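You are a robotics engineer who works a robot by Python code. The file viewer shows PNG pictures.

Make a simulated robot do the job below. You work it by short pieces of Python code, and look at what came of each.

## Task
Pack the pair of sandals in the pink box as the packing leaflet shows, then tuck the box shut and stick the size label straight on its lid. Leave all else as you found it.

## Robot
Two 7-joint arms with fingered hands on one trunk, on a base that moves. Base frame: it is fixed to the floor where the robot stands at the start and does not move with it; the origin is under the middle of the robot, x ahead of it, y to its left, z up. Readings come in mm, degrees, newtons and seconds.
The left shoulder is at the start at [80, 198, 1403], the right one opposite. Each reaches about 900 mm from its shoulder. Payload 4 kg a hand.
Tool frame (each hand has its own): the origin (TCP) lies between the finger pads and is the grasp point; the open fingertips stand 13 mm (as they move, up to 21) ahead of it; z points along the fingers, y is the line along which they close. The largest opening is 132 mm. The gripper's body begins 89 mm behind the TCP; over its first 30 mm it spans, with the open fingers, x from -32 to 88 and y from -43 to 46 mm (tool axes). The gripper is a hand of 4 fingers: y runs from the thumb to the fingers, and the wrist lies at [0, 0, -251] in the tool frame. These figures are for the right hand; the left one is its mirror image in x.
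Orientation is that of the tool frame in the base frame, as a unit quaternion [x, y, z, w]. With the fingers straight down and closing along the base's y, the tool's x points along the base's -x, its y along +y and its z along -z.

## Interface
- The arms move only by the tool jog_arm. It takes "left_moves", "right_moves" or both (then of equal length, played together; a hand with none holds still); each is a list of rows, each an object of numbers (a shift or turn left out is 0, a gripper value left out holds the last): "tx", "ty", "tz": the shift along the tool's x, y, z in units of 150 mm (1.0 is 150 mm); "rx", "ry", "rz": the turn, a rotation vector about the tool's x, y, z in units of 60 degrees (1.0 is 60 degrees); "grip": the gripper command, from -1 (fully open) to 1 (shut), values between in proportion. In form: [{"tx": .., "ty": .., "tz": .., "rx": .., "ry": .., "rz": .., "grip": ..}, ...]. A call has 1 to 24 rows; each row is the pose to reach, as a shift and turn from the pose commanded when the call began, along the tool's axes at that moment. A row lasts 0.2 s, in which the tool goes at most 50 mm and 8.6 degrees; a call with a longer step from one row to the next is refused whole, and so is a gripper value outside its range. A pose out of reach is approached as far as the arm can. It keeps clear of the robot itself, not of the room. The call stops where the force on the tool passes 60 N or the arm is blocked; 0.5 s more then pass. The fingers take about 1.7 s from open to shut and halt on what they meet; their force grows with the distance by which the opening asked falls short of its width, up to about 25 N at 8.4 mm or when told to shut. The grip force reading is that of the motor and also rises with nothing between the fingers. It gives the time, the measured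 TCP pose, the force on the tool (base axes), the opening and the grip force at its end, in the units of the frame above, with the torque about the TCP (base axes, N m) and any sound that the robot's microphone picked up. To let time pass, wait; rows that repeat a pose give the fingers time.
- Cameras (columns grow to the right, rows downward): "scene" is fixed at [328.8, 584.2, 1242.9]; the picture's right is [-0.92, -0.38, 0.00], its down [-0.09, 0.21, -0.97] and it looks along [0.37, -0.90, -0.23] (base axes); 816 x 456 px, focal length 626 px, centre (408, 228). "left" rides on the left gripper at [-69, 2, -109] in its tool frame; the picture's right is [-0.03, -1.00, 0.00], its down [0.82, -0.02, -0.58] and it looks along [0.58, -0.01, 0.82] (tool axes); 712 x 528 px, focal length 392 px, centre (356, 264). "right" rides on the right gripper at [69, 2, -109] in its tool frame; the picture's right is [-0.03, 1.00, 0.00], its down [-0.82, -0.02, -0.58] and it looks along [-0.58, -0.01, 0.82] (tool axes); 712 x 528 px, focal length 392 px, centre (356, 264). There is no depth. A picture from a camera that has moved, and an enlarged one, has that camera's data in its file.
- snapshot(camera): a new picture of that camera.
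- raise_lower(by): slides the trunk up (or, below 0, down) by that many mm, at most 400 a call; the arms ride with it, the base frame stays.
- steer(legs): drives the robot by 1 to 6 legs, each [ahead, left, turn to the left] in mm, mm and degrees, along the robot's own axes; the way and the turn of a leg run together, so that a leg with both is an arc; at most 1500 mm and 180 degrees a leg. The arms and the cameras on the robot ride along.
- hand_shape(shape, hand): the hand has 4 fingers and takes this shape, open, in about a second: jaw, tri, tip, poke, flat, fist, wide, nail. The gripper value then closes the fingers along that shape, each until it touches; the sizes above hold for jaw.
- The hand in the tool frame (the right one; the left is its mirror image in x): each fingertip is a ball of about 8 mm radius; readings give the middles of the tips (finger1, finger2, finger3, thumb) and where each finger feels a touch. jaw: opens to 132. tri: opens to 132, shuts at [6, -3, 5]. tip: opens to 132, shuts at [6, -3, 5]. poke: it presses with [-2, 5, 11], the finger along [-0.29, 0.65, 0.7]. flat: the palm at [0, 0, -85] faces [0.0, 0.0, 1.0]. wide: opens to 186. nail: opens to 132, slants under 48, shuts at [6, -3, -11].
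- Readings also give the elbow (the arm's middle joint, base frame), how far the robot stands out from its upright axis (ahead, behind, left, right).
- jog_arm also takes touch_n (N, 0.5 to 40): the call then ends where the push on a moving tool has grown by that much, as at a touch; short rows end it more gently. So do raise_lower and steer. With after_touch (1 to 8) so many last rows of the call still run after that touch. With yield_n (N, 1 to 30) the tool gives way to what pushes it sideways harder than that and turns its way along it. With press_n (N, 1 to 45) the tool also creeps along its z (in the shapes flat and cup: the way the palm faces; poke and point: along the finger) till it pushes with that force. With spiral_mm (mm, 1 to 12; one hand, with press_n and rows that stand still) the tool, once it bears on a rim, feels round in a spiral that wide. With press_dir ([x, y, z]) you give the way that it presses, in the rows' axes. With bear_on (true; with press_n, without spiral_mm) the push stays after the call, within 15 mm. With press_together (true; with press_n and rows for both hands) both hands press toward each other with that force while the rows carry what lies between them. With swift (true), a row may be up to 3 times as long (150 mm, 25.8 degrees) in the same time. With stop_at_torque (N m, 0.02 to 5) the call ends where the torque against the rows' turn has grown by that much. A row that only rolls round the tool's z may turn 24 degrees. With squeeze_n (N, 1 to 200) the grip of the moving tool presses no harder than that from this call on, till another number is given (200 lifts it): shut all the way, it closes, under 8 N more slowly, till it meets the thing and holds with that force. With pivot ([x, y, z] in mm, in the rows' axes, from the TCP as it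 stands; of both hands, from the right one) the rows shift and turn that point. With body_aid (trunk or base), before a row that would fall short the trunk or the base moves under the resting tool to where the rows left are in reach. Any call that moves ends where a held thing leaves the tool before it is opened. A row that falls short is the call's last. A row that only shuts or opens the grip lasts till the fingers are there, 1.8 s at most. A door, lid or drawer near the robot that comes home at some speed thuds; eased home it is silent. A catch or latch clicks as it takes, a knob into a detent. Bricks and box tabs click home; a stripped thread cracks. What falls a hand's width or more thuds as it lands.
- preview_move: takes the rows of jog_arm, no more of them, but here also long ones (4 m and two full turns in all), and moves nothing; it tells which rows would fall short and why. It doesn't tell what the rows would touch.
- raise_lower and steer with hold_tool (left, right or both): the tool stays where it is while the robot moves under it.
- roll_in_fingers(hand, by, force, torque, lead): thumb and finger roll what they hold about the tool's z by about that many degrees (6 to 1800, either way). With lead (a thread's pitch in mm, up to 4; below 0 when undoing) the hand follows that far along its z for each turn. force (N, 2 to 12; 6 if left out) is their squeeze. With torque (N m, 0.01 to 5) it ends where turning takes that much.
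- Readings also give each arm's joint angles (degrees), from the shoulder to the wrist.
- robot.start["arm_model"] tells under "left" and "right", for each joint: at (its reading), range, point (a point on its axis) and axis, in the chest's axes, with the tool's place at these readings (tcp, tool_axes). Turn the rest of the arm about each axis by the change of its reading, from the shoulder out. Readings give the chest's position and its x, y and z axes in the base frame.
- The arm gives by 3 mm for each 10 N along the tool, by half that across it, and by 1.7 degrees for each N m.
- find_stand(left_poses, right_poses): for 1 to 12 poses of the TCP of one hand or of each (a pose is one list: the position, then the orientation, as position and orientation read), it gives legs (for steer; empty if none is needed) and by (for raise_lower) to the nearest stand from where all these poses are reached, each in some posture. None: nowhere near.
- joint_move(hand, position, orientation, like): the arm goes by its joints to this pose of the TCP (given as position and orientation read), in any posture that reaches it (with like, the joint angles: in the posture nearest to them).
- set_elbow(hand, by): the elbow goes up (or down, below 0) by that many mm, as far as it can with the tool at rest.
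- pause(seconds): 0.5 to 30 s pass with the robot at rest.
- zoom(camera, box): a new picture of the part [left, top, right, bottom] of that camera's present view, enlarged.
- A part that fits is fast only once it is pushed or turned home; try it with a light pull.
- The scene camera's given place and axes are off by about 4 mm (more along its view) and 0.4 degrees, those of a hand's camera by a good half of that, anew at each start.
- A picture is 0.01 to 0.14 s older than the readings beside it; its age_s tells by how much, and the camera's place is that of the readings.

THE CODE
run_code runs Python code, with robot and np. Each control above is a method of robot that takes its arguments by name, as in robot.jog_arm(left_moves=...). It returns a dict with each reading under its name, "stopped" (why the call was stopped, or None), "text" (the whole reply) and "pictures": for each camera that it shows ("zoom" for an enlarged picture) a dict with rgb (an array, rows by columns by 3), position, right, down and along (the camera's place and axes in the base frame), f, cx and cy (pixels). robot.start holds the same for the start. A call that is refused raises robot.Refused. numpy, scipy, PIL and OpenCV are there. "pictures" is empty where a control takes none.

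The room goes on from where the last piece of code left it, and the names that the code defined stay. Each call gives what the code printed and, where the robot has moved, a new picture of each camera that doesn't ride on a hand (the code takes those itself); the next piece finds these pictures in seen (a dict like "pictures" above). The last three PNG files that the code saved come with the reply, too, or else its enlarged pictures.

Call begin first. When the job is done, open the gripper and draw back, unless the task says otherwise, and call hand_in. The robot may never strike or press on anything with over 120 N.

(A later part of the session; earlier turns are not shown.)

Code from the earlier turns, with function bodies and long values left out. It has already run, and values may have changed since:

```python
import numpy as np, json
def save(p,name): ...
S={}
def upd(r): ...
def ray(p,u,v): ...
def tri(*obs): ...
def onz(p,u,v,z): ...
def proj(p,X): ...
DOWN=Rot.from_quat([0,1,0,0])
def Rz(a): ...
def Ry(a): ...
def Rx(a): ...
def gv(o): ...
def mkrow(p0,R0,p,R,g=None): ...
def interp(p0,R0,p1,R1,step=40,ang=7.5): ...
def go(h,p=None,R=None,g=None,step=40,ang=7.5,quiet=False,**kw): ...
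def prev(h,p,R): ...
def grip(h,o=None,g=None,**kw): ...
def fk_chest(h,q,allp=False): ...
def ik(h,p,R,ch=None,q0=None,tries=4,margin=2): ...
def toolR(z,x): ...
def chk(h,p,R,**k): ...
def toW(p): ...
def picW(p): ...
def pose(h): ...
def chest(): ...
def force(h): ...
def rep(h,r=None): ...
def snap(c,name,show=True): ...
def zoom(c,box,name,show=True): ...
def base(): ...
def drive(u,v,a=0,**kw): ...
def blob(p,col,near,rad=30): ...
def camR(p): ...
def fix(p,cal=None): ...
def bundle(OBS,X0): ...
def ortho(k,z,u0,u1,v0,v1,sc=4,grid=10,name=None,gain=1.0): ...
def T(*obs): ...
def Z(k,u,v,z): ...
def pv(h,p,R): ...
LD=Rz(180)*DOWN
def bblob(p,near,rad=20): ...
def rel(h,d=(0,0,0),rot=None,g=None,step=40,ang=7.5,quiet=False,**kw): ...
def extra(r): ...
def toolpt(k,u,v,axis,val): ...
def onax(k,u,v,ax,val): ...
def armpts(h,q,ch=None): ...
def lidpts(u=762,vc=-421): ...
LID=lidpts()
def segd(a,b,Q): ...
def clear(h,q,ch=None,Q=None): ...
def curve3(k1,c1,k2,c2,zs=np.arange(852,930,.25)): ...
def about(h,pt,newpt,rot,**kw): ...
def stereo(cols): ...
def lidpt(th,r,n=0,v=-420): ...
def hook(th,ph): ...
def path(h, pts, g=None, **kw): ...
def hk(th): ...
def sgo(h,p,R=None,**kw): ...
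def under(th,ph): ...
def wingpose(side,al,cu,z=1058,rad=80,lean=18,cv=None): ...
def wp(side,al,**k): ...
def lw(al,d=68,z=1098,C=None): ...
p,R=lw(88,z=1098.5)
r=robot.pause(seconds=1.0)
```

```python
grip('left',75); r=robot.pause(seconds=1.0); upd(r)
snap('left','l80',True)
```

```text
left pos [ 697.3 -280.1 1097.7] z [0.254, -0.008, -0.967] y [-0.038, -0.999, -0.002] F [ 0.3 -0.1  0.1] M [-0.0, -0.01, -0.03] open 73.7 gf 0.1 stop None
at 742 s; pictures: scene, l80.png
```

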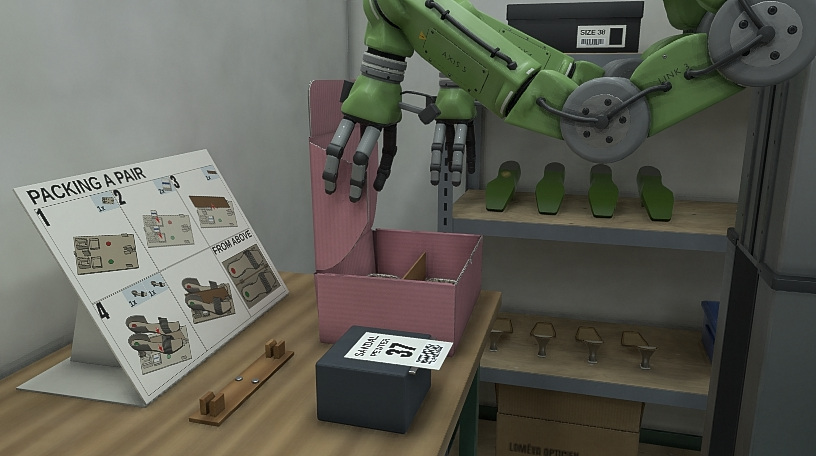

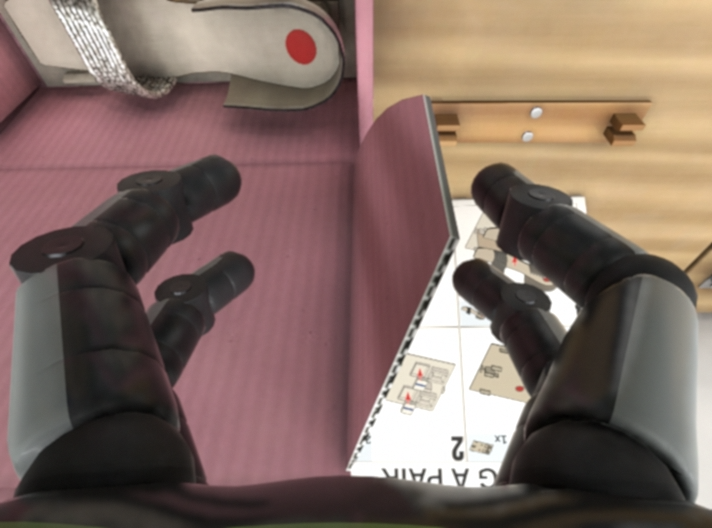

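```python
tt=onax('l80',454,238,2,1114.5); tl=onax('l80',427,97,2,1045); print(tt,tl)
print('alpha',np.degrees(np.arctan2(765-tt[0],tt[1]+281)),np.degrees(np.arctan2(765-tl[0],tl[1]+281)))
for al in (110,120,125,130,135):
    p,R=lw(al); chk('left',p,R)
print(S['left_joints'] if 'left_joints' in S else [k for k in S.keys()])
```

```text
[ 677.4 -257.5 1114.5] [ 674.6 -257.5 1045. ]
alpha 74.98040282883076 75.44582597638336
left [ 701.1 -304.3 1098. ] err 0.0 [-16.7 -22.7  72.2  75.2 110.9 147.   62.9]
left [ 706.1 -315.  1098. ] err 0.0 [-19.3 -18.8  70.9  72.  105.4 150.4  71.4]
left [ 709.3 -320.  1098. ] err 0.0 [-20.4 -16.5  70.1  70.1 102.7 152.2  75.3]
left [ 712.9 -324.7 1098. ] err 0.0 [-21.3 -14.1  69.3  68.  100.1 154.1  79.1]
left [ 716.9 -329.1 1098. ] err 0.0 [-22.  -11.6  68.3  65.8  97.6 156.   82.7]
['stopped', 't', 'left_position', 'left_orientation', 'left_ft_force', 'left_moment', 'left_opening', 'left_grip_force', 'left_shape', 'left_fingertips', 'left_joint angles', 'left_elbow', 'right_position', 'right_orientation', 'right_ft_force', 'right_moment', 'right_opening', 'right_grip_force', 'right_shape', 'right_fingertips', 'right_joint angles', 'right_elbow', 'trunk travel left (down, up)', 'robot x, y, heading', 'stands out', 'chest position', 'chest axes', 'arm_model', 'taken', 'right hand out of reach, approached as far as the arm can', "right joints allow a turn about the tool's z of", 'left hand out of reach, approached as far as the arm can', "left joints allow a turn about the tool's z of", '2.30 times; it has an f, cx and cy of its own', '2.40 times; it has an f, cx and cy of its own', 'stops so far', 'stopped in row 2 (right hand)', '2.20 times; it has an f, cx and cy of its own', '4.40 times; it has an f, cx and cy of its own', '9.12 times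; it has an f, cx and cy of its own', 'left_mean force', 'right_mean force', '1.98 times; it has an f, cx and cy of its own', 'left_touch', 'stopped in row 8 (left hand)', 'stopped in row 7 (left hand)', 'stopped in row 14 (left hand)', 'stopped in row 3 (left hand)', 'stopped in row 2 (left hand)', 'the left upper arm leant on something, up to 11 N', 'stopped in row 1 (left hand)', 'stopped in row 6 (left hand)', '1.96 times; it has an f, cx and cy of its own', '3.11 times; it has an f, cx and cy of its own', '3.04 times; it has an f, cx and cy of its own', '2.85 times; it has an f, cx and cy of its own', '5.87 times; it has an f, cx and cy of its own', '5.28 times; it has an f, cx and cy of its own', '4.06 times; it has an f, cx and cy of its own', 'stopped in row 18 (left hand)', '5.07 times; it has an f, cx and cy of its own', '3.26 times; it has an f, cx and cy of its own', '1.43 times; it has an f, cx and cy of its own', '2.64 times; it has an f, cx and cy of its own', '4.56 times; it has an f, cx and cy of its own', '5.70 times; it has an f, cx and cy of its own', '3.93 times; it has an f, cx and cy of its own', '5.10 times; it has an f, cx and cy of its own', '3.14 times; it has an f, cx and cy of its own', 'stopped in row 4 (left hand)', '4.75 times; it has an f, cx and cy of its own', '8.14 times; it has an f, cx and cy of its own', '7.04 times; it has an f, cx and cy of its own', '2.23 times; it has an f, cx and cy of its own', '2.97 times; it has an f, cx and cy of its own', '1.60 times; it has an f, cx and cy of its own', 'stopped in row 11 (left hand)', 'stopped in row 17 (left hand)', 'right_touch', '2.28 times; it has an f, cx and cy of its own', '1.75 times; it has an f, cx and cy of its own', '7.02 times; it has an f, cx and cy of its own', '5.36 times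; it has an f, cx and cy of its own', 'stopped in row 3 (right hand)', 'stopped in row 4 (right hand)', 'stopped in row 5 (right hand)', 'stopped in row 1 (right hand)', '1.47 times; it has an f, cx and cy of its own', '3.52 times; it has an f, cx and cy of its own', 'stopped in row 15 (left hand)', '1.58 times; it has an f, cx and cy of its own', '2.53 times; it has an f, cx and cy of its own', '2.07 times; it has an f, cx and cy of its own', '1.90 times; it has an f, cx and cy of its own', '2.03 times; it has an f, cx and cy of its own', '1.52 times; it has an f, cx and cy of its own', '8.29 times; it has an f, cx and cy of its own']
at 742 s; pictures: none, as the robot has not moved
```

```python
CL=np.array([765.5,-280.5,0])
p,R=lw(76,z=1098); go('left',p,R,step=6,ang=5)
grip('left',14); grip('left',g=1,quiet=True) if False else grip('left',g=1)
def fold(h,fn,als,z,lim=7):
    for al in als:
        p,R=fn(al,z=z); go(h,p,R,step=6,ang=3.4,quiet=True)
        f=force(h); print(al,pose(h)[0].round(1),np.round(f,1),S[h+'_moment'],S.get('stopped'))
        if S.get('stopped') or np.linalg.norm(f)>lim: print('halt'); return False
    return True
fold('left',lw,(86,96,106,115,123),1098.5)
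r=robot.pause(seconds=0.6); upd(r); rep('left')
snap('left','l81',True)
```

```text
left pos [ 699.7 -264.2 1095.4] z [0.252, -0.066, -0.965] y [-0.24, -0.971, 0.004] F [-0.8 -0.5 -0.1] M [-0.03, 0.01, -0.01] open 74.0 gf 0.1 stop None
left pos [ 699.7 -264.4 1095.3] z [0.253, -0.064, -0.965] y [-0.238, -0.971, 0.002] F [-0.1  0.7 -0.3] M [-0.01, 0.02, 0.02] open 13.5 gf 0.0 stop None
   > left_touch: [[-17.9, 2.0, 3.8], [17.5, 1.8, 4.6], [18.3, -0.7, 4.1], [-19.3, -1.8, 4.5]]
left pos [ 699.4 -264.1 1094.9] z [0.248, -0.065, -0.967] y [-0.24, -0.971, 0.004] F [ 0.2 -0.3 -0.5] M [0.03, 0.08, -0.02] open 0.1 gf 24.4 stop None
86 [ 697.6 -273.9 1101.2] [ 0.2  0.7 -4.5] [0.0, 0.26, -0.05] None
96 [ 698.  -287.3 1098.1] [ 0.5  0.7 -3.8] [0.0, 0.19, -0.04] None
106 [ 698.3 -300.4 1099. ] [ 0.4  1.6 -4.1] [-0.01, 0.16, -0.02] None
115 [ 706.3 -310.7 1098.6] [-0.1  0.5 -1.9] [-0.02, 0.2, -0.06] None
123 [ 707.9 -316.8 1097.9] [-0.1 -0.2 -2.7] [-0.05, 0.19, -0.14] None
left pos [ 707.4 -316.4 1098. ] z [0.217, 0.142, -0.966] y [0.542, -0.84, -0.002] F [-0.3  0.8 -3.4] M [-0.06, 0.19, -0.08] open 0.1 gf 25.2 stop None
at 753 s; pictures: scene, l81.png
```

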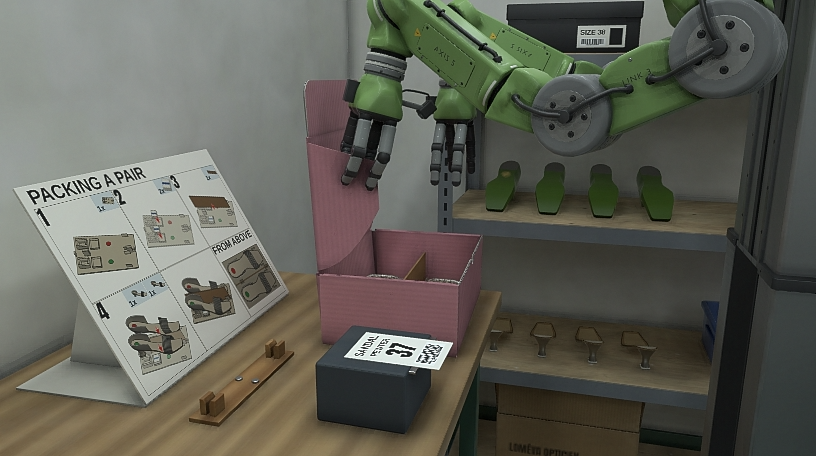

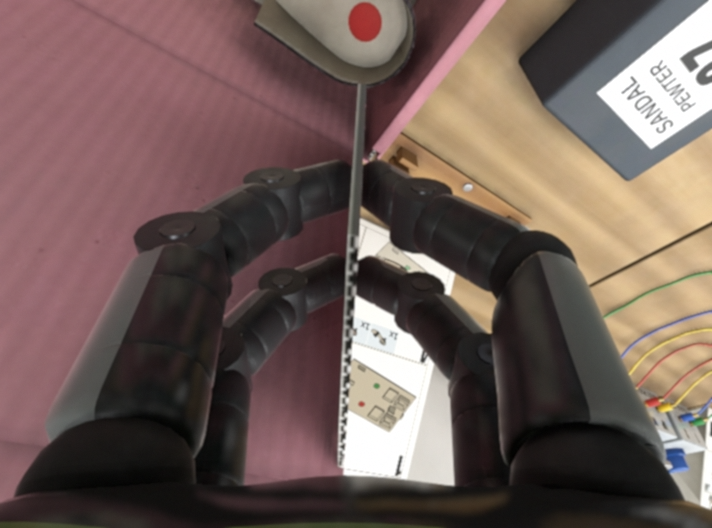

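```python
fold('left',lw,(122,113,102,91),1096)
grip('left',60); r=robot.pause(seconds=1.0); upd(r)
snap('left','l82',True)
```

```text
122 [ 707.9 -316.3 1097.5] [-2.2  0.2  1.6] [-0.02, 0.12, 0.01] None
113 [ 702.  -307.5 1097.5] [-2.4  1.7  3.6] [-0.06, 0.11, 0.08] None
102 [ 698.8 -295.4 1097.2] [-4.   0.5  7.3] [-0.04, 0.14, 0.03] None
halt
left pos [ 699.7 -295.2 1098.2] z [0.254, 0.052, -0.966] y [0.211, -0.977, 0.003] F [ 0.2  0.1 -1. ] M [-0.01, -0.02, -0.01] open 59.4 gf 0.1 stop None
at 760 s; pictures: scene, l82.png
```

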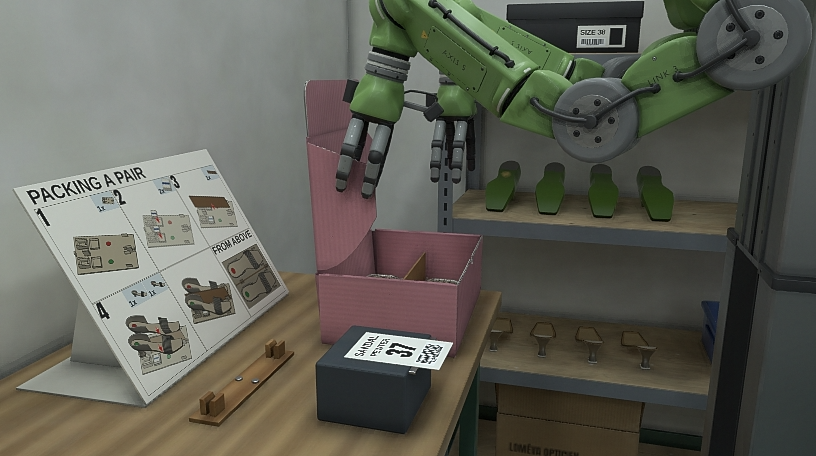

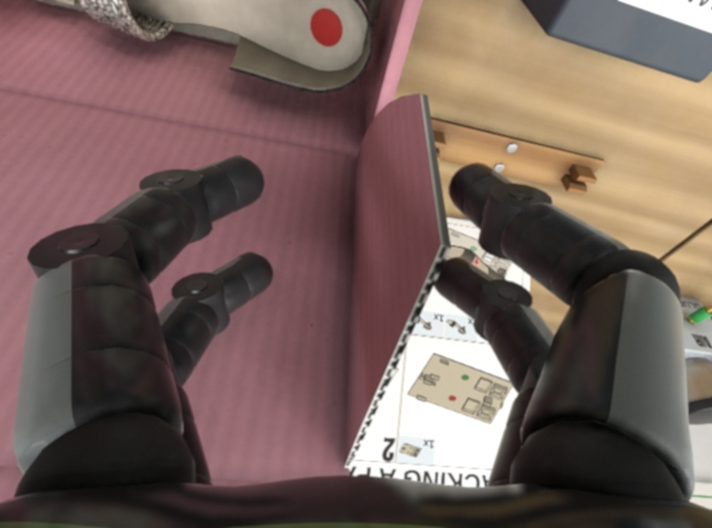

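```python
tt=onax('l82',446,246,2,1114.5); tl=onax('l82',424,95,2,1045); print(tt,tl)
p,R=lw(92,d=68,z=1098); go('left',p,R,step=10)
p,R=lw(90,d=150,z=1100); sgo('left',p,R,step=25)
snap('left','l83',True); zoom('left',[256,60,456,460],'lz83',True)
```

```text
[ 675.8 -278.7 1114.5] [ 670.5 -279.9 1045. ]
left pos [ 699.7 -281.2 1094.5] z [0.257, 0.01, -0.966] y [0.025, -1.0, -0.004] F [-0.   0.8 -0.4] M [-0.01, 0.0, -0.02] open 59.9 gf 0.1 stop None
left pos [ 612.5 -283.  1099.3] z [0.258, -0.003, -0.966] y [-0.002, -1.0, 0.003] F [0.9 0.6 0.2] M [0.01, -0.01, 0.01] open 59.9 gf 0.2 stop None
at 763 s; pictures: scene, l83.png, lz83.png
```

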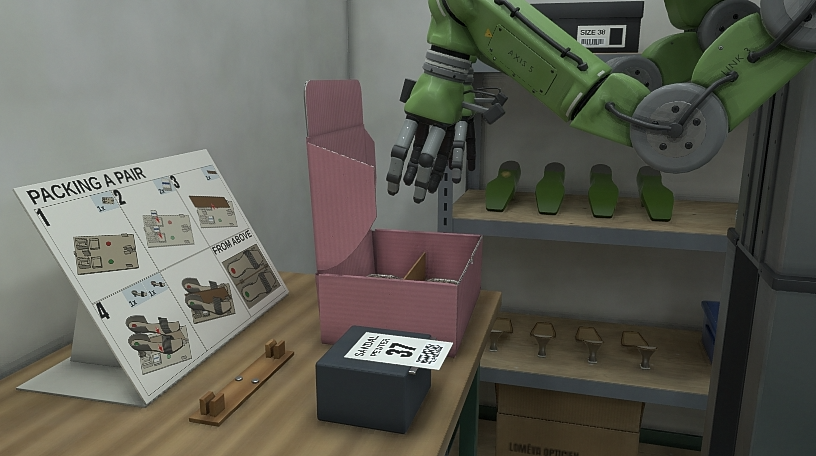

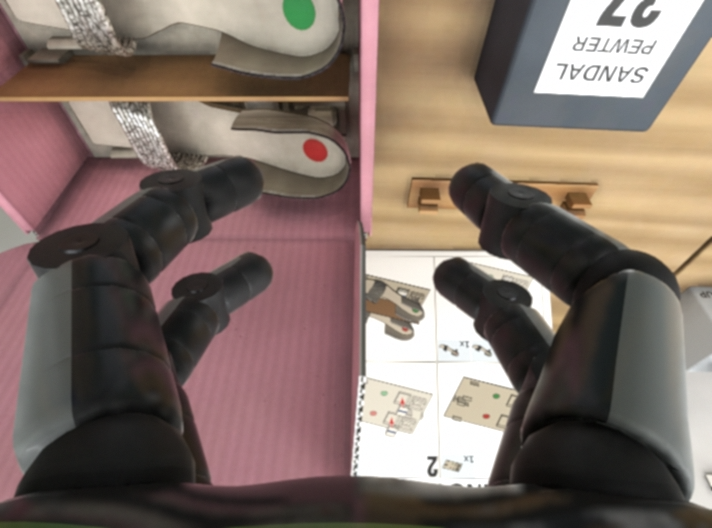

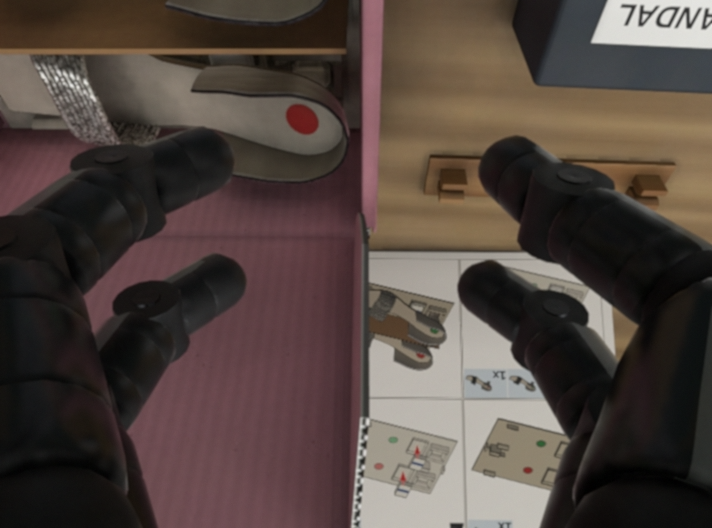

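```python
zoom('left',[330,200,400,400],'lz84',True)
zoom('left',[320,0,420,240],'lz85',True)
```

```text
at 763 s; pictures: lz84.png, lz85.png
```

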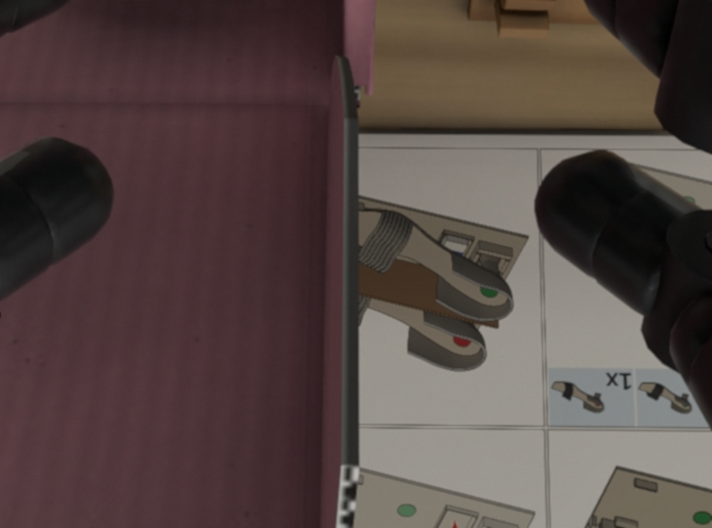

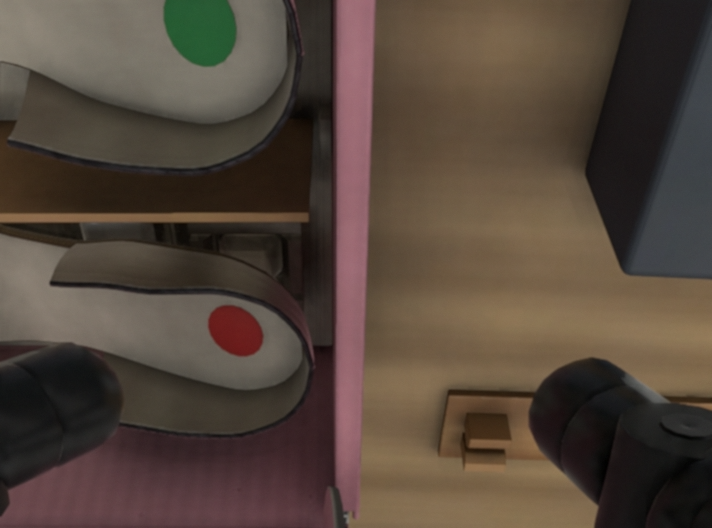

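```python
print('wing tip low in/out',onax('lz84',343,120,2,1045),onax('lz84',358,120,2,1045))
print('wing tip top in/out',onax('lz84',341,465,2,1114.5),onax('lz84',359,465,2,1114.5))
print('wing root',onax('lz84',335,57,2,968),onax('lz84',346,57,2,968))
print('wall near hinge in/out',onax('lz84',344,20,2,962),onax('lz84',375,20,2,962))
print('wall front in/out',onax('lz85',336,5,2,962),onax('lz85',376,5,2,962))
print('wall mid in/out',onax('lz85',335,350,2,962),onax('lz85',364,350,2,962))
print('cups',onax('lz85',315,360,2,935),onax('lz85',303,50,2,935),'divider',onax('lz85',309,217,2,927))
```

```text
wing tip low in/out [ 674.  -283.2 1045. ] [ 673.9 -280.2 1045. ]
wing tip top in/out [ 683.5 -282.7 1114.5] [ 683.4 -279.7 1114.5]
wing root [ 730.9 -284.2  968. ] [ 730.7 -281.   968. ]
wall near hinge in/out [ 721.7 -281.9  962. ] [ 721.4 -272.9  962. ]
wall front in/out [ 585.4 -286.4  962. ] [ 585.1 -277.4  962. ]
wall mid in/out [ 677.8 -283.4  962. ] [ 677.5 -274.5  962. ]
cups [ 701.3 -289.8  935. ] [ 603.9 -294.6  935. ] divider [ 653.6 -292.7  927. ]
at 763 s; pictures: none, as the robot has not moved
```

```python
zoom('scene',[280,70,420,290],'sz26',True)
```

```text
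at 763 s; pictures: sz26.png
```

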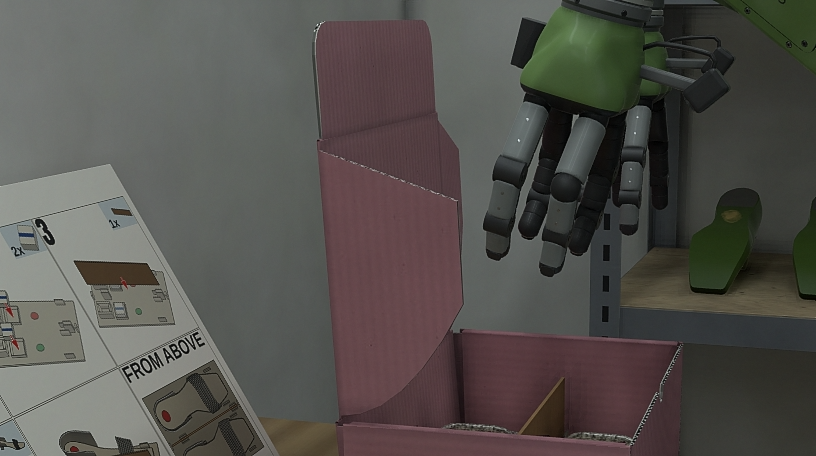

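```python
print(T(('lz84',350,465),('sz26',457,202)))
print(T(('lz84',350,120),('sz26',462,304)))
for px in ((318,151),(340,415),(337,423),(318,141)): print(onax('sz26',*px,1,-281))
print('front wall top', onax('sz26',633,441,1,-279), onax('sz26',682,344,1,-569))
print('right hinge', onax('sz26',452,333,1,-552), 'right flap crease', onax('sz26',437,113,1,-552))
```

```text
(array([ 670.6, -281.7, 1120. ]), [0.1, 0.1])
(array([ 668.2, -282. , 1049.6]), [0.5, 0.5])
[ 771.  -281.  1151.5]
[ 761.4 -281.   961.6]
[ 763.9 -281.   955.4]
[ 770.7 -281.  1158.3]
front wall top [ 545.8 -279.   962.1] [ 558. -569.  958.]
right hinge [ 768.3 -552.   958.1] right flap crease [ 779.6 -552.  1158.1]
at 763 s; pictures: none, as the robot has not moved
```

```python
CL=np.array([767.,-281.8,0])
grip('left',40)
p,R=lw(90,d=68,z=1098); sgo('left',p,R,step=20,touch_n=3)
grip('left',14); grip('left',g=1)
def fold(h,fn,als,z,lim=9,fz0=1.5,**kw):
    for al in als:
        p,R=fn(al,z=z,**kw); go(h,p,R,step=6,ang=3.4,quiet=True)
        f=force(h); print(al,pose(h)[0].round(1),np.round(f,1),S[h+'_moment'],S.get('stopped'),round(z,1))
        if S.get('stopped') or np.linalg.norm(f)>lim: print('halt'); return z
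        z+=np.clip((f[2]-fz0)*0.25,-1,1)
    return z
zz=fold('left',lw,(96,104,112,119,126.5),1097.5)
r=robot.pause(seconds=0.6); upd(r); rep('left')
snap('left','l85',True)
```

```text
left pos [ 612.5 -283.2 1098.8] z [0.256, -0.001, -0.967] y [0.002, -1.0, 0.001] F [-0.1  0.7  0.5] M [0.0, 0.01, 0.01] open 39.9 gf 0.1 stop None
left pos [ 700.8 -281.2 1096.7] z [0.258, 0.003, -0.966] y [0.0, -1.0, -0.003] F [ 0.6 -0.6 -0.3] M [-0.04, 0.01, 0.02] open 40.3 gf 0.1 stop None
left pos [ 702.3 -279.3 1096.9] z [0.26, 0.005, -0.966] y [0.001, -1.0, -0.005] F [ 0.5  0.  -0.7] M [-0.02, 0.0, 0.01] open 12.3 gf 0.1 stop None
   > left_touch: [[-17.2, 2.3, 5.2], [17.6, 2.0, 5.5], [18.4, -0.8, 3.5], [-18.5, -0.2, 4.8]]
left pos [ 701.5 -280.1 1096.3] z [0.258, 0.003, -0.966] y [0.0, -1.0, -0.003] F [ 1.1 -0.4 -0.5] M [-0.02, 0.04, 0.0] open 0.2 gf 24.8 stop None
96 [ 699.5 -288.  1099.4] [-0.1  0.6 -0.2] [-0.01, 0.12, 0.01] None 1097.5
104 [ 701.  -298.5 1096.8] [ 0.2  1.  -0.1] [-0.03, 0.11, -0.01] None 1097.1
112 [ 703.4 -307.3 1096.9] [0.8 1.9 0.4] [-0.02, 0.05, 0.0] None 1096.7
119 [ 707.1 -315.6 1096.7] [-0.6  2.3 -0.1] [0.03, 0.09, -0.02] None 1096.4
126.5 [ 712.8 -320.5 1097.4] [-0.6 -1.5  0.5] [0.05, 0.09, -0.14] None 1096.0
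left pos [ 712.5 -320.6 1097.2] z [0.21, 0.153, -0.966] y [0.597, -0.803, 0.003] F [-0.1 -1.2  0.4] M [0.06, 0.07, -0.14] open 0.2 gf 24.6 stop None
at 778 s; pictures: scene, l85.png
```

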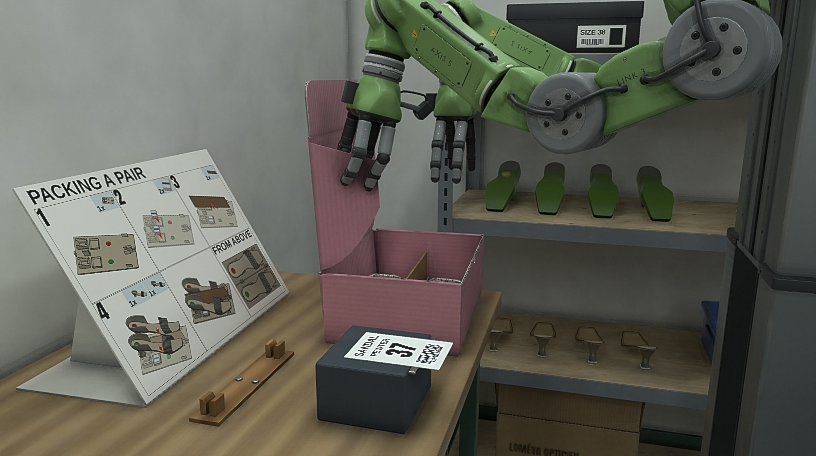

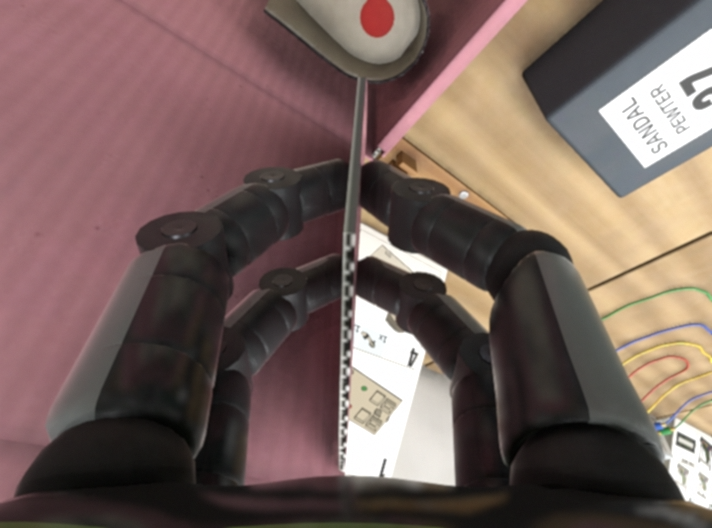

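```python
grip('left',40)
for al in (112,100,92):
    p,R=lw(al,z=1098); go('left',p,R,step=8,ang=5,quiet=True)
p,R=lw(92,d=150,z=1100); sgo('left',p,R,step=25)
snap('left','l86',False); zoom('left',[330,200,400,400],'lz86',True); zoom('left',[320,0,420,240],'lz87',True); zoom('scene',[280,70,420,290],'sz27',True)
```

```text
> left_touch: [-, -, -, [-20.2, -19.0, 5.0]]
left pos [ 713.6 -322.6 1096.1] z [0.207, 0.153, -0.966] y [0.602, -0.799, 0.003] F [-0.8  1.2 -0.2] M [0.03, 0.03, -0.04] open 37.3 gf 0.1 stop None
left pos [ 617.3 -288.7 1100.5] z [0.258, 0.006, -0.966] y [0.038, -0.999, 0.004] F [-0.2 -0.4 -0.4] M [0.02, 0.02, -0.02] open 38.8 gf 0.1 stop None
at 784 s; pictures: scene, lz86.png, lz87.png, sz27.png
```

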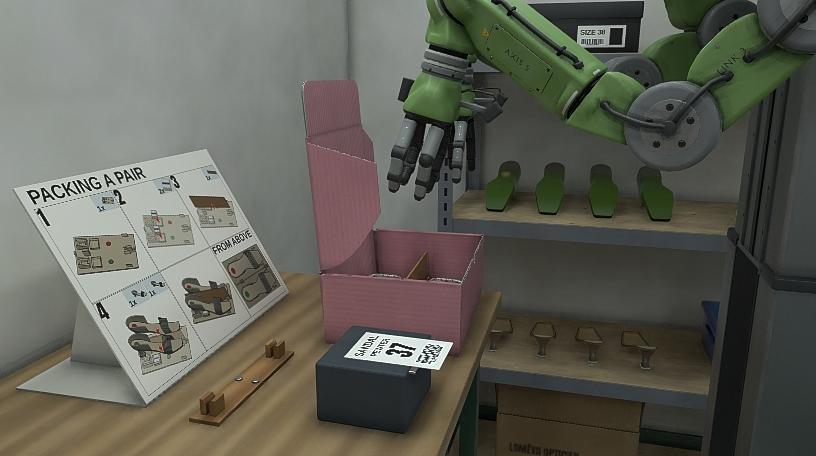

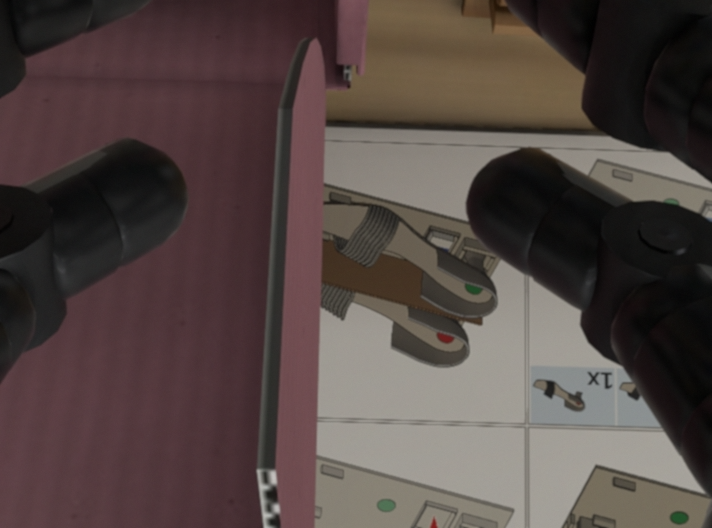

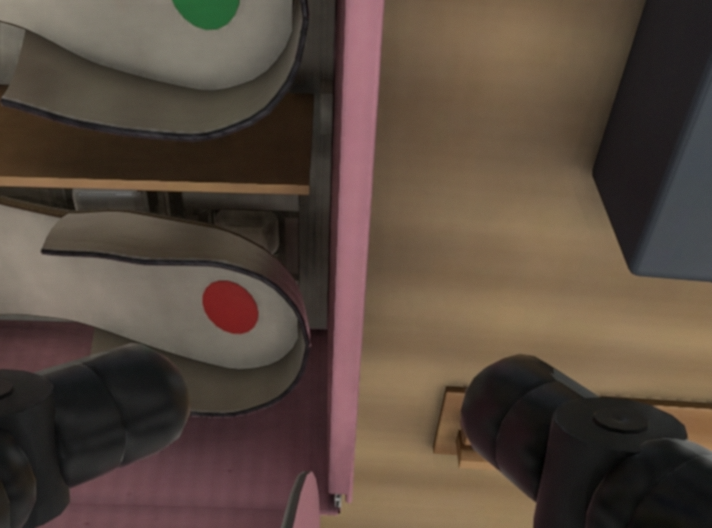

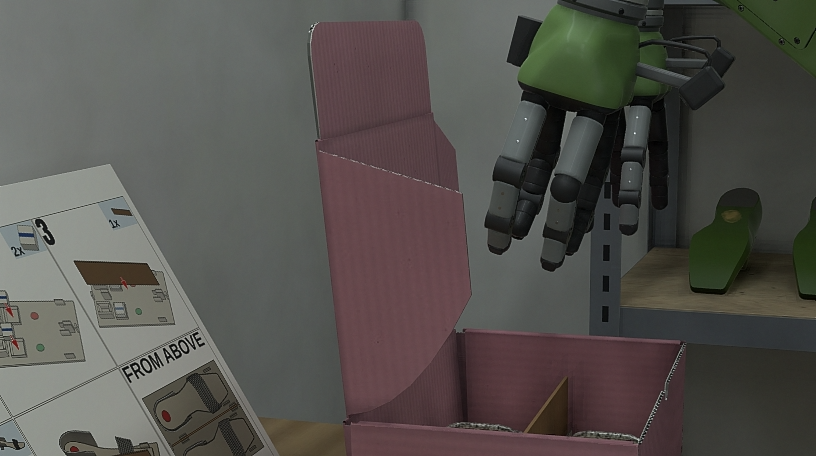

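```python
print('tip top',T(('lz86',267,469),('sz27',463,194)))
print('tip low',T(('lz86',286,108),('sz27',470,294)))
print('wall near hinge in/out',onax('lz86',337,10,2,962),onax('lz86',367,10,2,962))
print('wall front in/out',onax('lz87',345,5,2,962),onax('lz87',384,5,2,962))
print('wall mid in/out',onax('lz87',333,350,2,962),onax('lz87',361,350,2,962))
print('cups',onax('lz87',311,335,2,935),'divider',onax('lz87',309,190,2,927))
for px in ((317,151),(347,415),(344,423),(316,141)): print(onax('sz27',*px,1,-282))
print('front wall top', onax('sz27',639,441,1,-281), onax('sz27',685,344,1,-571))
print('right hinge', onax('sz27',455,333,1,-553), 'right flap crease', onax('sz27',433,113,1,-553))
```

```text
tip top (array([ 671. , -296.4, 1123.1]), [0.3, 0.3])
tip low (array([ 666.4, -296.7, 1052.9]), [0.7, 0.7])
wall near hinge in/out [ 720.2 -284.2  962. ] [ 719.5 -275.5  962. ]
wall front in/out [ 586.9 -290.   962. ] [ 586.3 -281.1  962. ]
wall mid in/out [ 679.8 -285.8  962. ] [ 679.2 -277.2  962. ]
cups [ 693.4 -292.6  935. ] divider [ 647.2 -296.   927. ]
[ 772.2 -282.  1151.3]
[ 756.3 -282.   961.8]
[ 758.9 -282.   955.5]
[ 772.7 -282.  1158.2]
front wall top [ 542.1 -281.   961.8] [ 555.7 -571.   957.7]
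right hinge [ 765.7 -553.   958. ] right flap crease [ 783.7 -553.  1158. ]
at 784 s; pictures: none, as the robot has not moved
```

```python
t_leftwing=S['t']
sgo('left',[615,-150,1100],Rz(0)*Ry(-10)*LD)
LID=dict(psi=2.6,th=-5.0,HR=np.array([764.2,-553.,958.]),HL=np.array([757.5,-283.3,958.]))
def Rlid(): return Rz(LID['psi'])*Ry(-LID['th'])
def rw(al,d=68,z=1098):
    a=np.radians(al); Rl=Rlid()
    return LID['HR']+Rl.apply([-d*np.sin(a),-d*np.cos(a),z-958]), Rl*Rz(90-al)*Ry(-15)*DOWN
def lw(al,d=68,z=1098):
    a=np.radians(al); Rl=Rlid()
    return LID['HL']+Rl.apply([-d*np.sin(a),d*np.cos(a),z-958]), Rl*Rz(-90+al)*Ry(-15)*LD
for al,d in ((-10,165),(-10,68),(30,68),(60,68),(90,68),(125,68)):
    p,R=rw(al,d); chk('right',p,R)
```

```text
NOT MOVED left hand would fall short: row 1 (row 1: the arm would meet the robot's body; short by 46.0 mm and 2.0 degrees; another posture of the arm reaches the last pose; with body_aid the robot looks for a place from which the rows are in reach)
Traceback (most recent call last):
  File "code171", line 2, in <module>
    sgo('left',[615,-150,1100],Rz(0)*Ry(-10)*LD)
    ~~~^^^^^^^^^^^^^^^^^^^^^^^^^^^^^^^^^^^^^^^^^
  File "code126", line 5, in sgo
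    if 'short' in t: print('NOT MOVED',t);raise RuntimeError('reach')
                                          ^^^^^^^^^^^^^^^^^^^^^^^^^^^
RuntimeError: reach
at 784 s; pictures: scene
```

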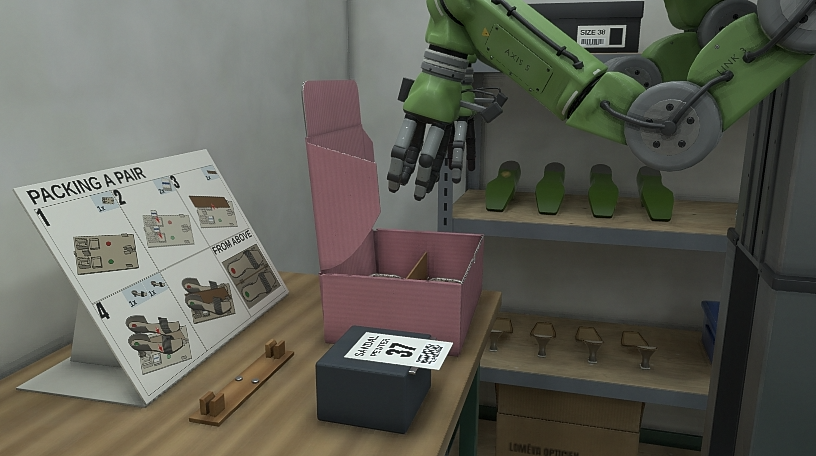

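```python
t_leftwing=S['t']
for tgt in ([628,-190,1095],[632,-215,1095]):
    try:
        sgo('left',tgt,Ry(-5)*LD); break
    except RuntimeError: pass
LID=dict(psi=2.6,th=-5.0,HR=np.array([764.2,-553.,958.]),HL=np.array([757.5,-283.3,958.]))
def Rlid(): return Rz(LID['psi'])*Ry(-LID['th'])
def rw(al,d=68,z=1098):
    a=np.radians(al); Rl=Rlid()
    return LID['HR']+Rl.apply([-d*np.sin(a),-d*np.cos(a),z-958]), Rl*Rz(90-al)*Ry(-15)*DOWN
def lw(al,d=68,z=1098):
    a=np.radians(al); Rl=Rlid()
    return LID['HL']+Rl.apply([-d*np.sin(a),d*np.cos(a),z-958]), Rl*Rz(-90+al)*Ry(-15)*LD
for al,d in ((-10,165),(-10,68),(30,68),(60,68),(90,68),(125,68)):
    p,R=rw(al,d); chk('right',p,R)
print(S['right_joint angles'])
```

```text
left pos [ 628.8 -187.7 1093.3] z [0.088, -0.001, -0.996] y [0.001, -1.0, 0.001] F [-0.2 -0.2 -0.2] M [-0.0, -0.02, -0.04] open 38.8 gf 0.0 stop None
right [ 812.3 -713.5 1095. ] err 0.0 [ 15.9  34.8  51.6  13.3 134.9 144.7 -82.3]
right [ 791.2 -618.8 1096.4] err 0.0 [  6.7  20.2  66.9  16.1 134.5 147.7 -74.4]
right [ 745.2 -612.8 1100.4] err 0.0 [  6.6  -8.2  83.3  38.1 135.3 146.5 -32.4]
right [ 719.3 -589.1 1102.6] err 0.0 [  0.7 -21.9  85.4  55.3 131.5 144.    3.4]
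right [ 708.7 -555.5 1103.4] err 0.0 [ -9.4 -23.6  81.6  63.9 120.1 146.1  37.4]
right [ 719.2 -516.  1102.3] err 0.0 [-19.7 -11.4  73.5  59.3 100.4 157.2  67.8]
[-10.7, -45.4, 93.8, 67.7, 112.0, 157.1, 32.4]
at 785 s; pictures: scene
```

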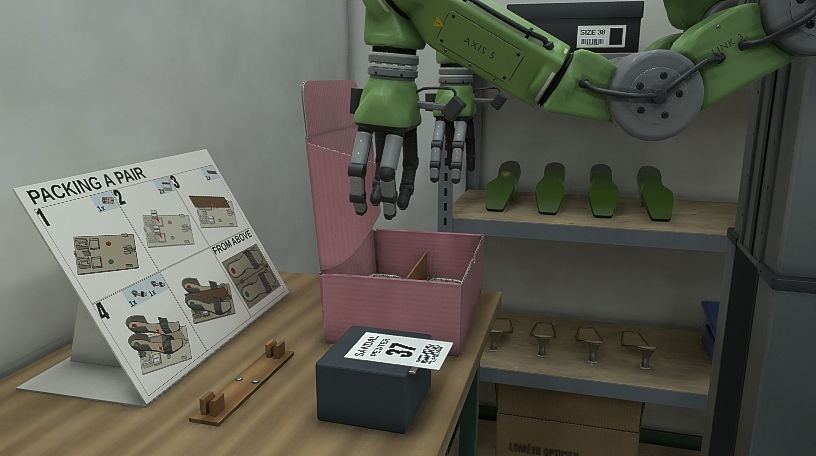

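```python
grip('right',44)
p,R=rw(50,150); print(p); sgo('right',p,R)
p,R=rw(20,165); sgo('right',p,R)
p,R=rw(-8,170); sgo('right',p,R)
snap('right','r90',True); zoom('right',[280,200,430,480],'rz90',True)
```

```text
right pos [ 612.4 -558.3 1082. ] z [-0.002, 0.0, -1.0] y [0.001, 1.0, 0.0] F [ 0.2 -0.  -0.2] M [-0.01, 0.02, 0.0] open 42.7 gf 0.0 stop None
[ 666.4 -654.  1107.5]
right pos [ 668.1 -653.9 1101. ] z [0.104, 0.171, -0.98] y [-0.677, 0.734, 0.057] F [ 0.7  0.2 -0.4] M [-0.03, 0.0, -0.02] open 42.8 gf 0.0 stop None
right pos [ 724.6 -711.4 1100.6] z [-0.005, 0.24, -0.971] y [-0.951, 0.3, 0.079] F [-0.  -0.3  0.1] M [-0.01, 0.01, -0.01] open 42.8 gf 0.1 stop None
right pos [ 809.  -718.9 1097.3] z [-0.132, 0.255, -0.958] y [-0.979, -0.186, 0.085] F [ 0.4 -0.2 -0.5] M [-0.02, -0.01, -0.01] open 42.8 gf 0.1 stop None
at 793 s; pictures: scene, r90.png, rz90.png
```

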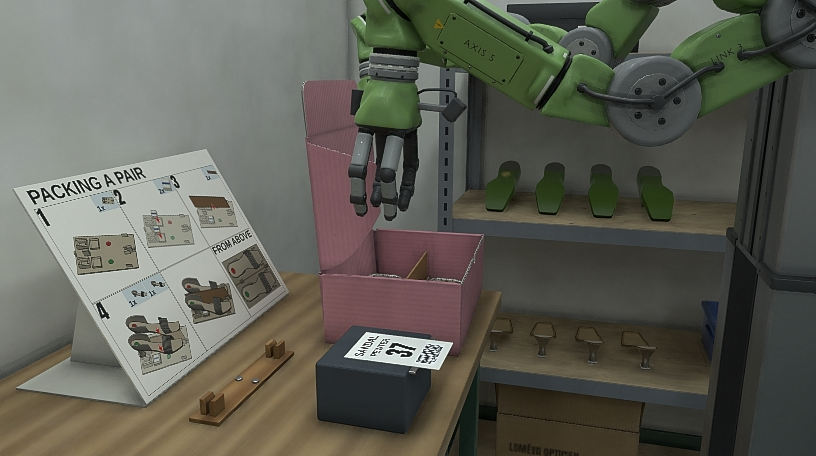

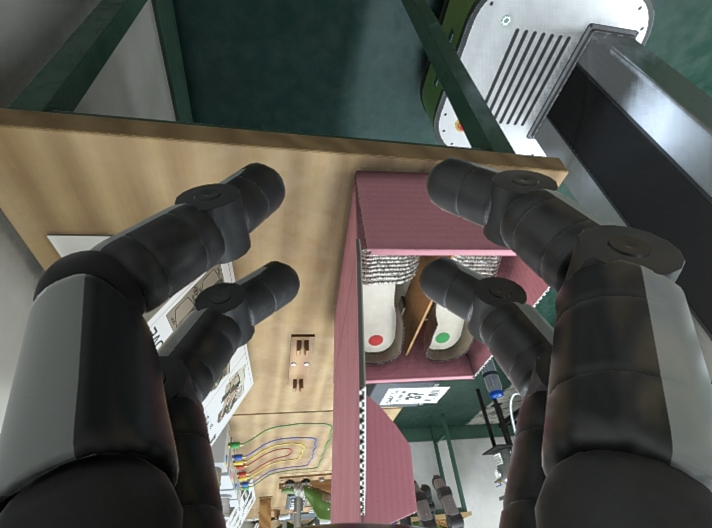

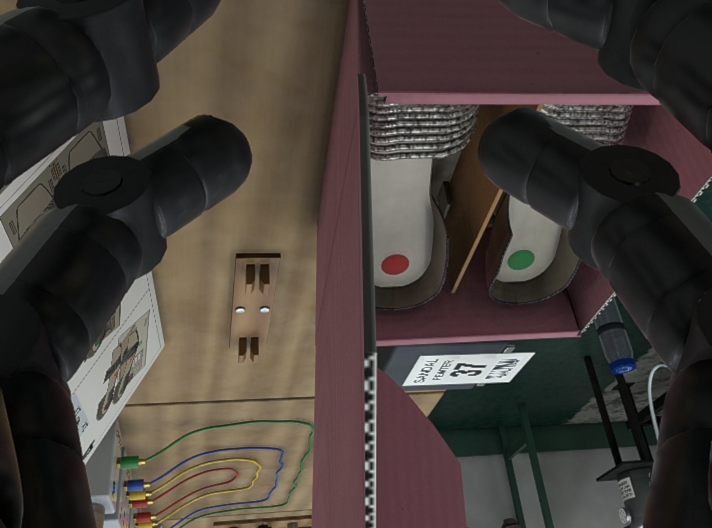

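```python
print('tip top',onax('rz90',370,354,1,-648),'wall top out/in',onax('rz90',450,93,2,961),onax('rz90',450,104,2,961),onax('rz90',650,95,2,961),onax('rz90',650,105,2,961))
print(rw(-8,97,958+157)[0])
p,R=rw(-8,68); sgo('right',p,R,step=20,touch_n=3)
grip('right',14); snap('right','r91',True)
```

```text
tip top [ 797.6 -648.  1113.2] wall top out/in [ 730.4 -570.3  961. ] [ 728.4 -562.6  961. ] [ 631.8 -573.5  961. ] [ 628.2 -566.3  961. ]
[ 795.7 -647.7 1113.2]
right pos [ 789.9 -617.9 1096.3] z [-0.135, 0.255, -0.957] y [-0.979, -0.186, 0.088] F [0.  0.1 0.3] M [0.0, 0.0, 0.01] open 42.8 gf 0.1 stop None
right pos [ 789.7 -618.  1096.4] z [-0.135, 0.255, -0.957] y [-0.979, -0.186, 0.088] F [-0.5 -0.3  0.8] M [0.03, 0.05, -0.01] open 14.4 gf 0.0 stop None
at 800 s; pictures: scene, r91.png
```

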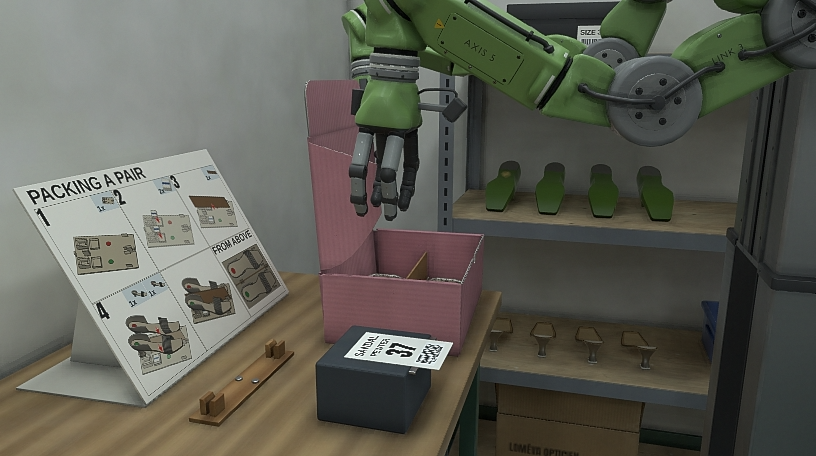

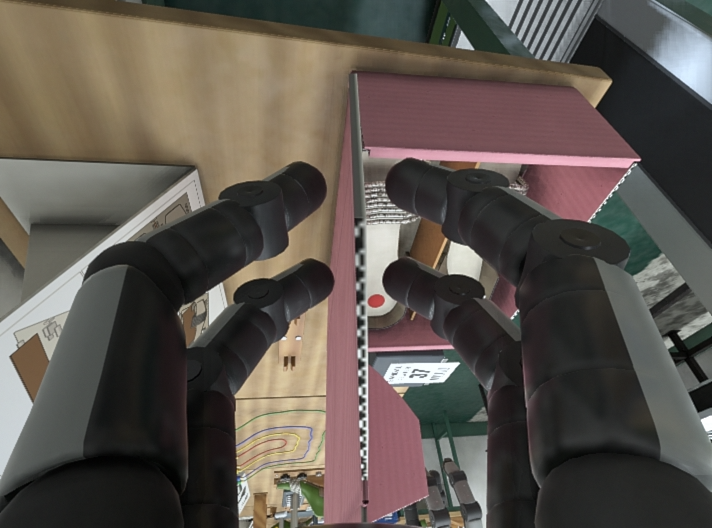

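```python
grip('right',g=1,squeeze_n=200)
zz=fold('right',rw,(2,12,22,32,42,52,62,72,82),1097.7,fz0=1.0)
snap('right','r92',True)
```

```text
> right_touch: [[18.4, 1.8, 4.5], [-17.9, 2.2, 3.7], [-18.7, -1.6, 5.0], [17.6, -1.6, 4.0]]
right pos [ 789.4 -617.8 1095.9] z [-0.133, 0.248, -0.96] y [-0.979, -0.183, 0.088] F [-0.3  0.9 -0.4] M [0.05, -0.01, -0.03] open 0.0 gf 24.7 stop None
2 [ 776.7 -621.9 1099.1] [-1.  -0.6 -2.3] [0.01, -0.02, 0.1] None 1097.7
12 [ 765.9 -618.7 1098.6] [ 0.8 -0.6 -2. ] [0.09, -0.07, 0.03] None 1096.9
22 [ 751.9 -616.9 1099.5] [-0.  -1.8 -1. ] [0.05, -0.05, 0.09] None 1096.1
32 [ 744.1 -613.2 1098.9] [-0.2 -1.6  3.5] [0.11, -0.07, 0.16] None 1095.6
42 [ 734.1 -603.7 1098.5] [ 0.2 -2.8  1.4] [0.09, -0.09, 0.03] None 1096.2
52 [ 724.6 -596.8 1099.7] [ 0.1 -2.7  2.4] [0.06, -0.1, 0.08] None 1096.4
62 [ 717.4 -587.3 1099.5] [ 0.  -2.5  1.4] [0.08, -0.04, 0.02] None 1096.7
72 [ 711.9 -575.  1101.4] [-0.3 -1.  -2. ] [0.01, 0.0, -0.01] None 1096.8
82 [ 711.6 -564.9 1102.9] [-1.1 -0.5 -3.2] [-0.06, 0.09, 0.1] None 1096.0
at 811 s; pictures: scene, r92.png
```

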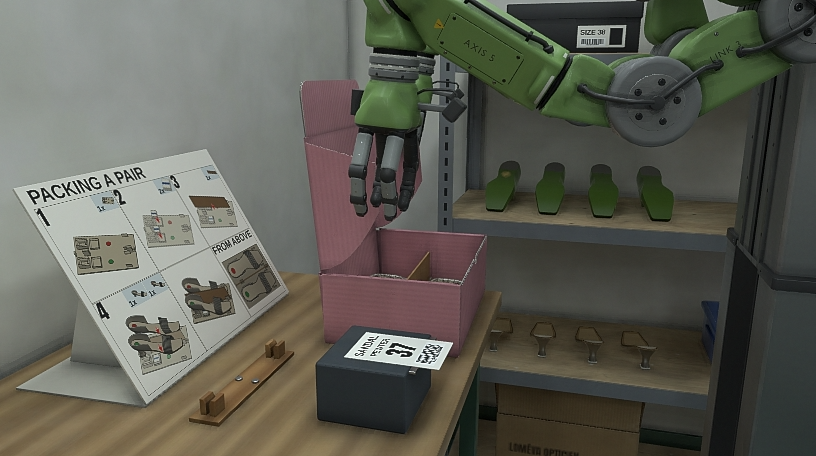

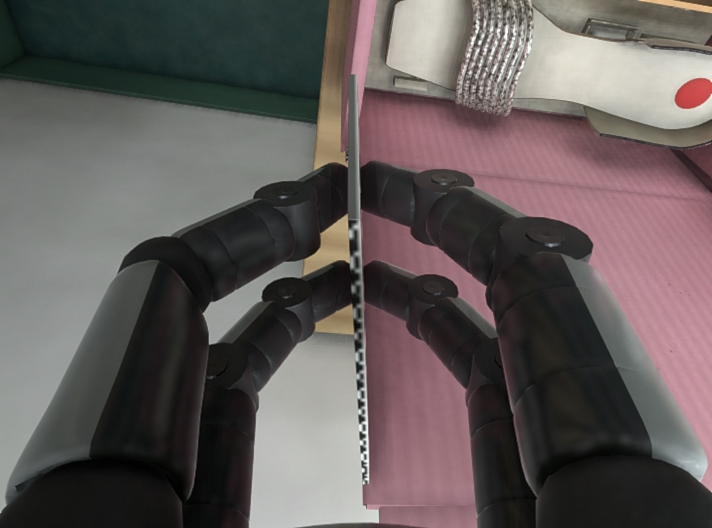

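```python
zz=fold('right',rw,(92,102,112,121),1094.8,fz0=1.0)
snap('right','r93',True)
grip('right',40)
for al in (110,100,91):
    p,R=rw(al,z=1098); go('right',p,R,step=8,ang=5,quiet=True)
p,R=rw(91,d=140,z=1095); sgo('right',p,R,step=25)
snap('right','r94',True); zoom('right',[320,200,400,400],'rz94',True)
```

```text
92 [ 706.3 -552.7 1100.7] [-1.2 -1.5  3. ] [0.01, -0.08, 0.05] None 1094.8
102 [ 710.1 -542.7 1102.4] [-2.1 -0.9  3.4] [-0.02, 0.02, 0.01] None 1095.3
112 [ 712.4 -530.8 1100.8] [-2.1 -2.7  5.8] [-0.03, -0.04, -0.07] None 1095.9
121 [ 716.2 -519.6 1099.7] [-0.5 -2.7  3.5] [-0.06, -0.06, -0.07] None 1096.9
   > right_touch: [-, -, -, [19.5, -21.0, 5.3]]
right pos [ 715.9 -519.3 1100.1] z [0.146, -0.125, -0.981] y [0.474, 0.879, -0.041] F [-0.  -0.4  1. ] M [-0.01, 0.0, 0.0] open 39.6 gf 0.1 stop None
right pos [ 635.3 -556.2 1105.5] z [0.174, 0.003, -0.985] y [-0.034, 0.999, -0.003] F [-0.7 -0.7  0.7] M [-0.02, -0.03, -0.01] open 41.3 gf 0.1 stop None
at 823 s; pictures: scene, r93.png, r94.png, rz94.png
```

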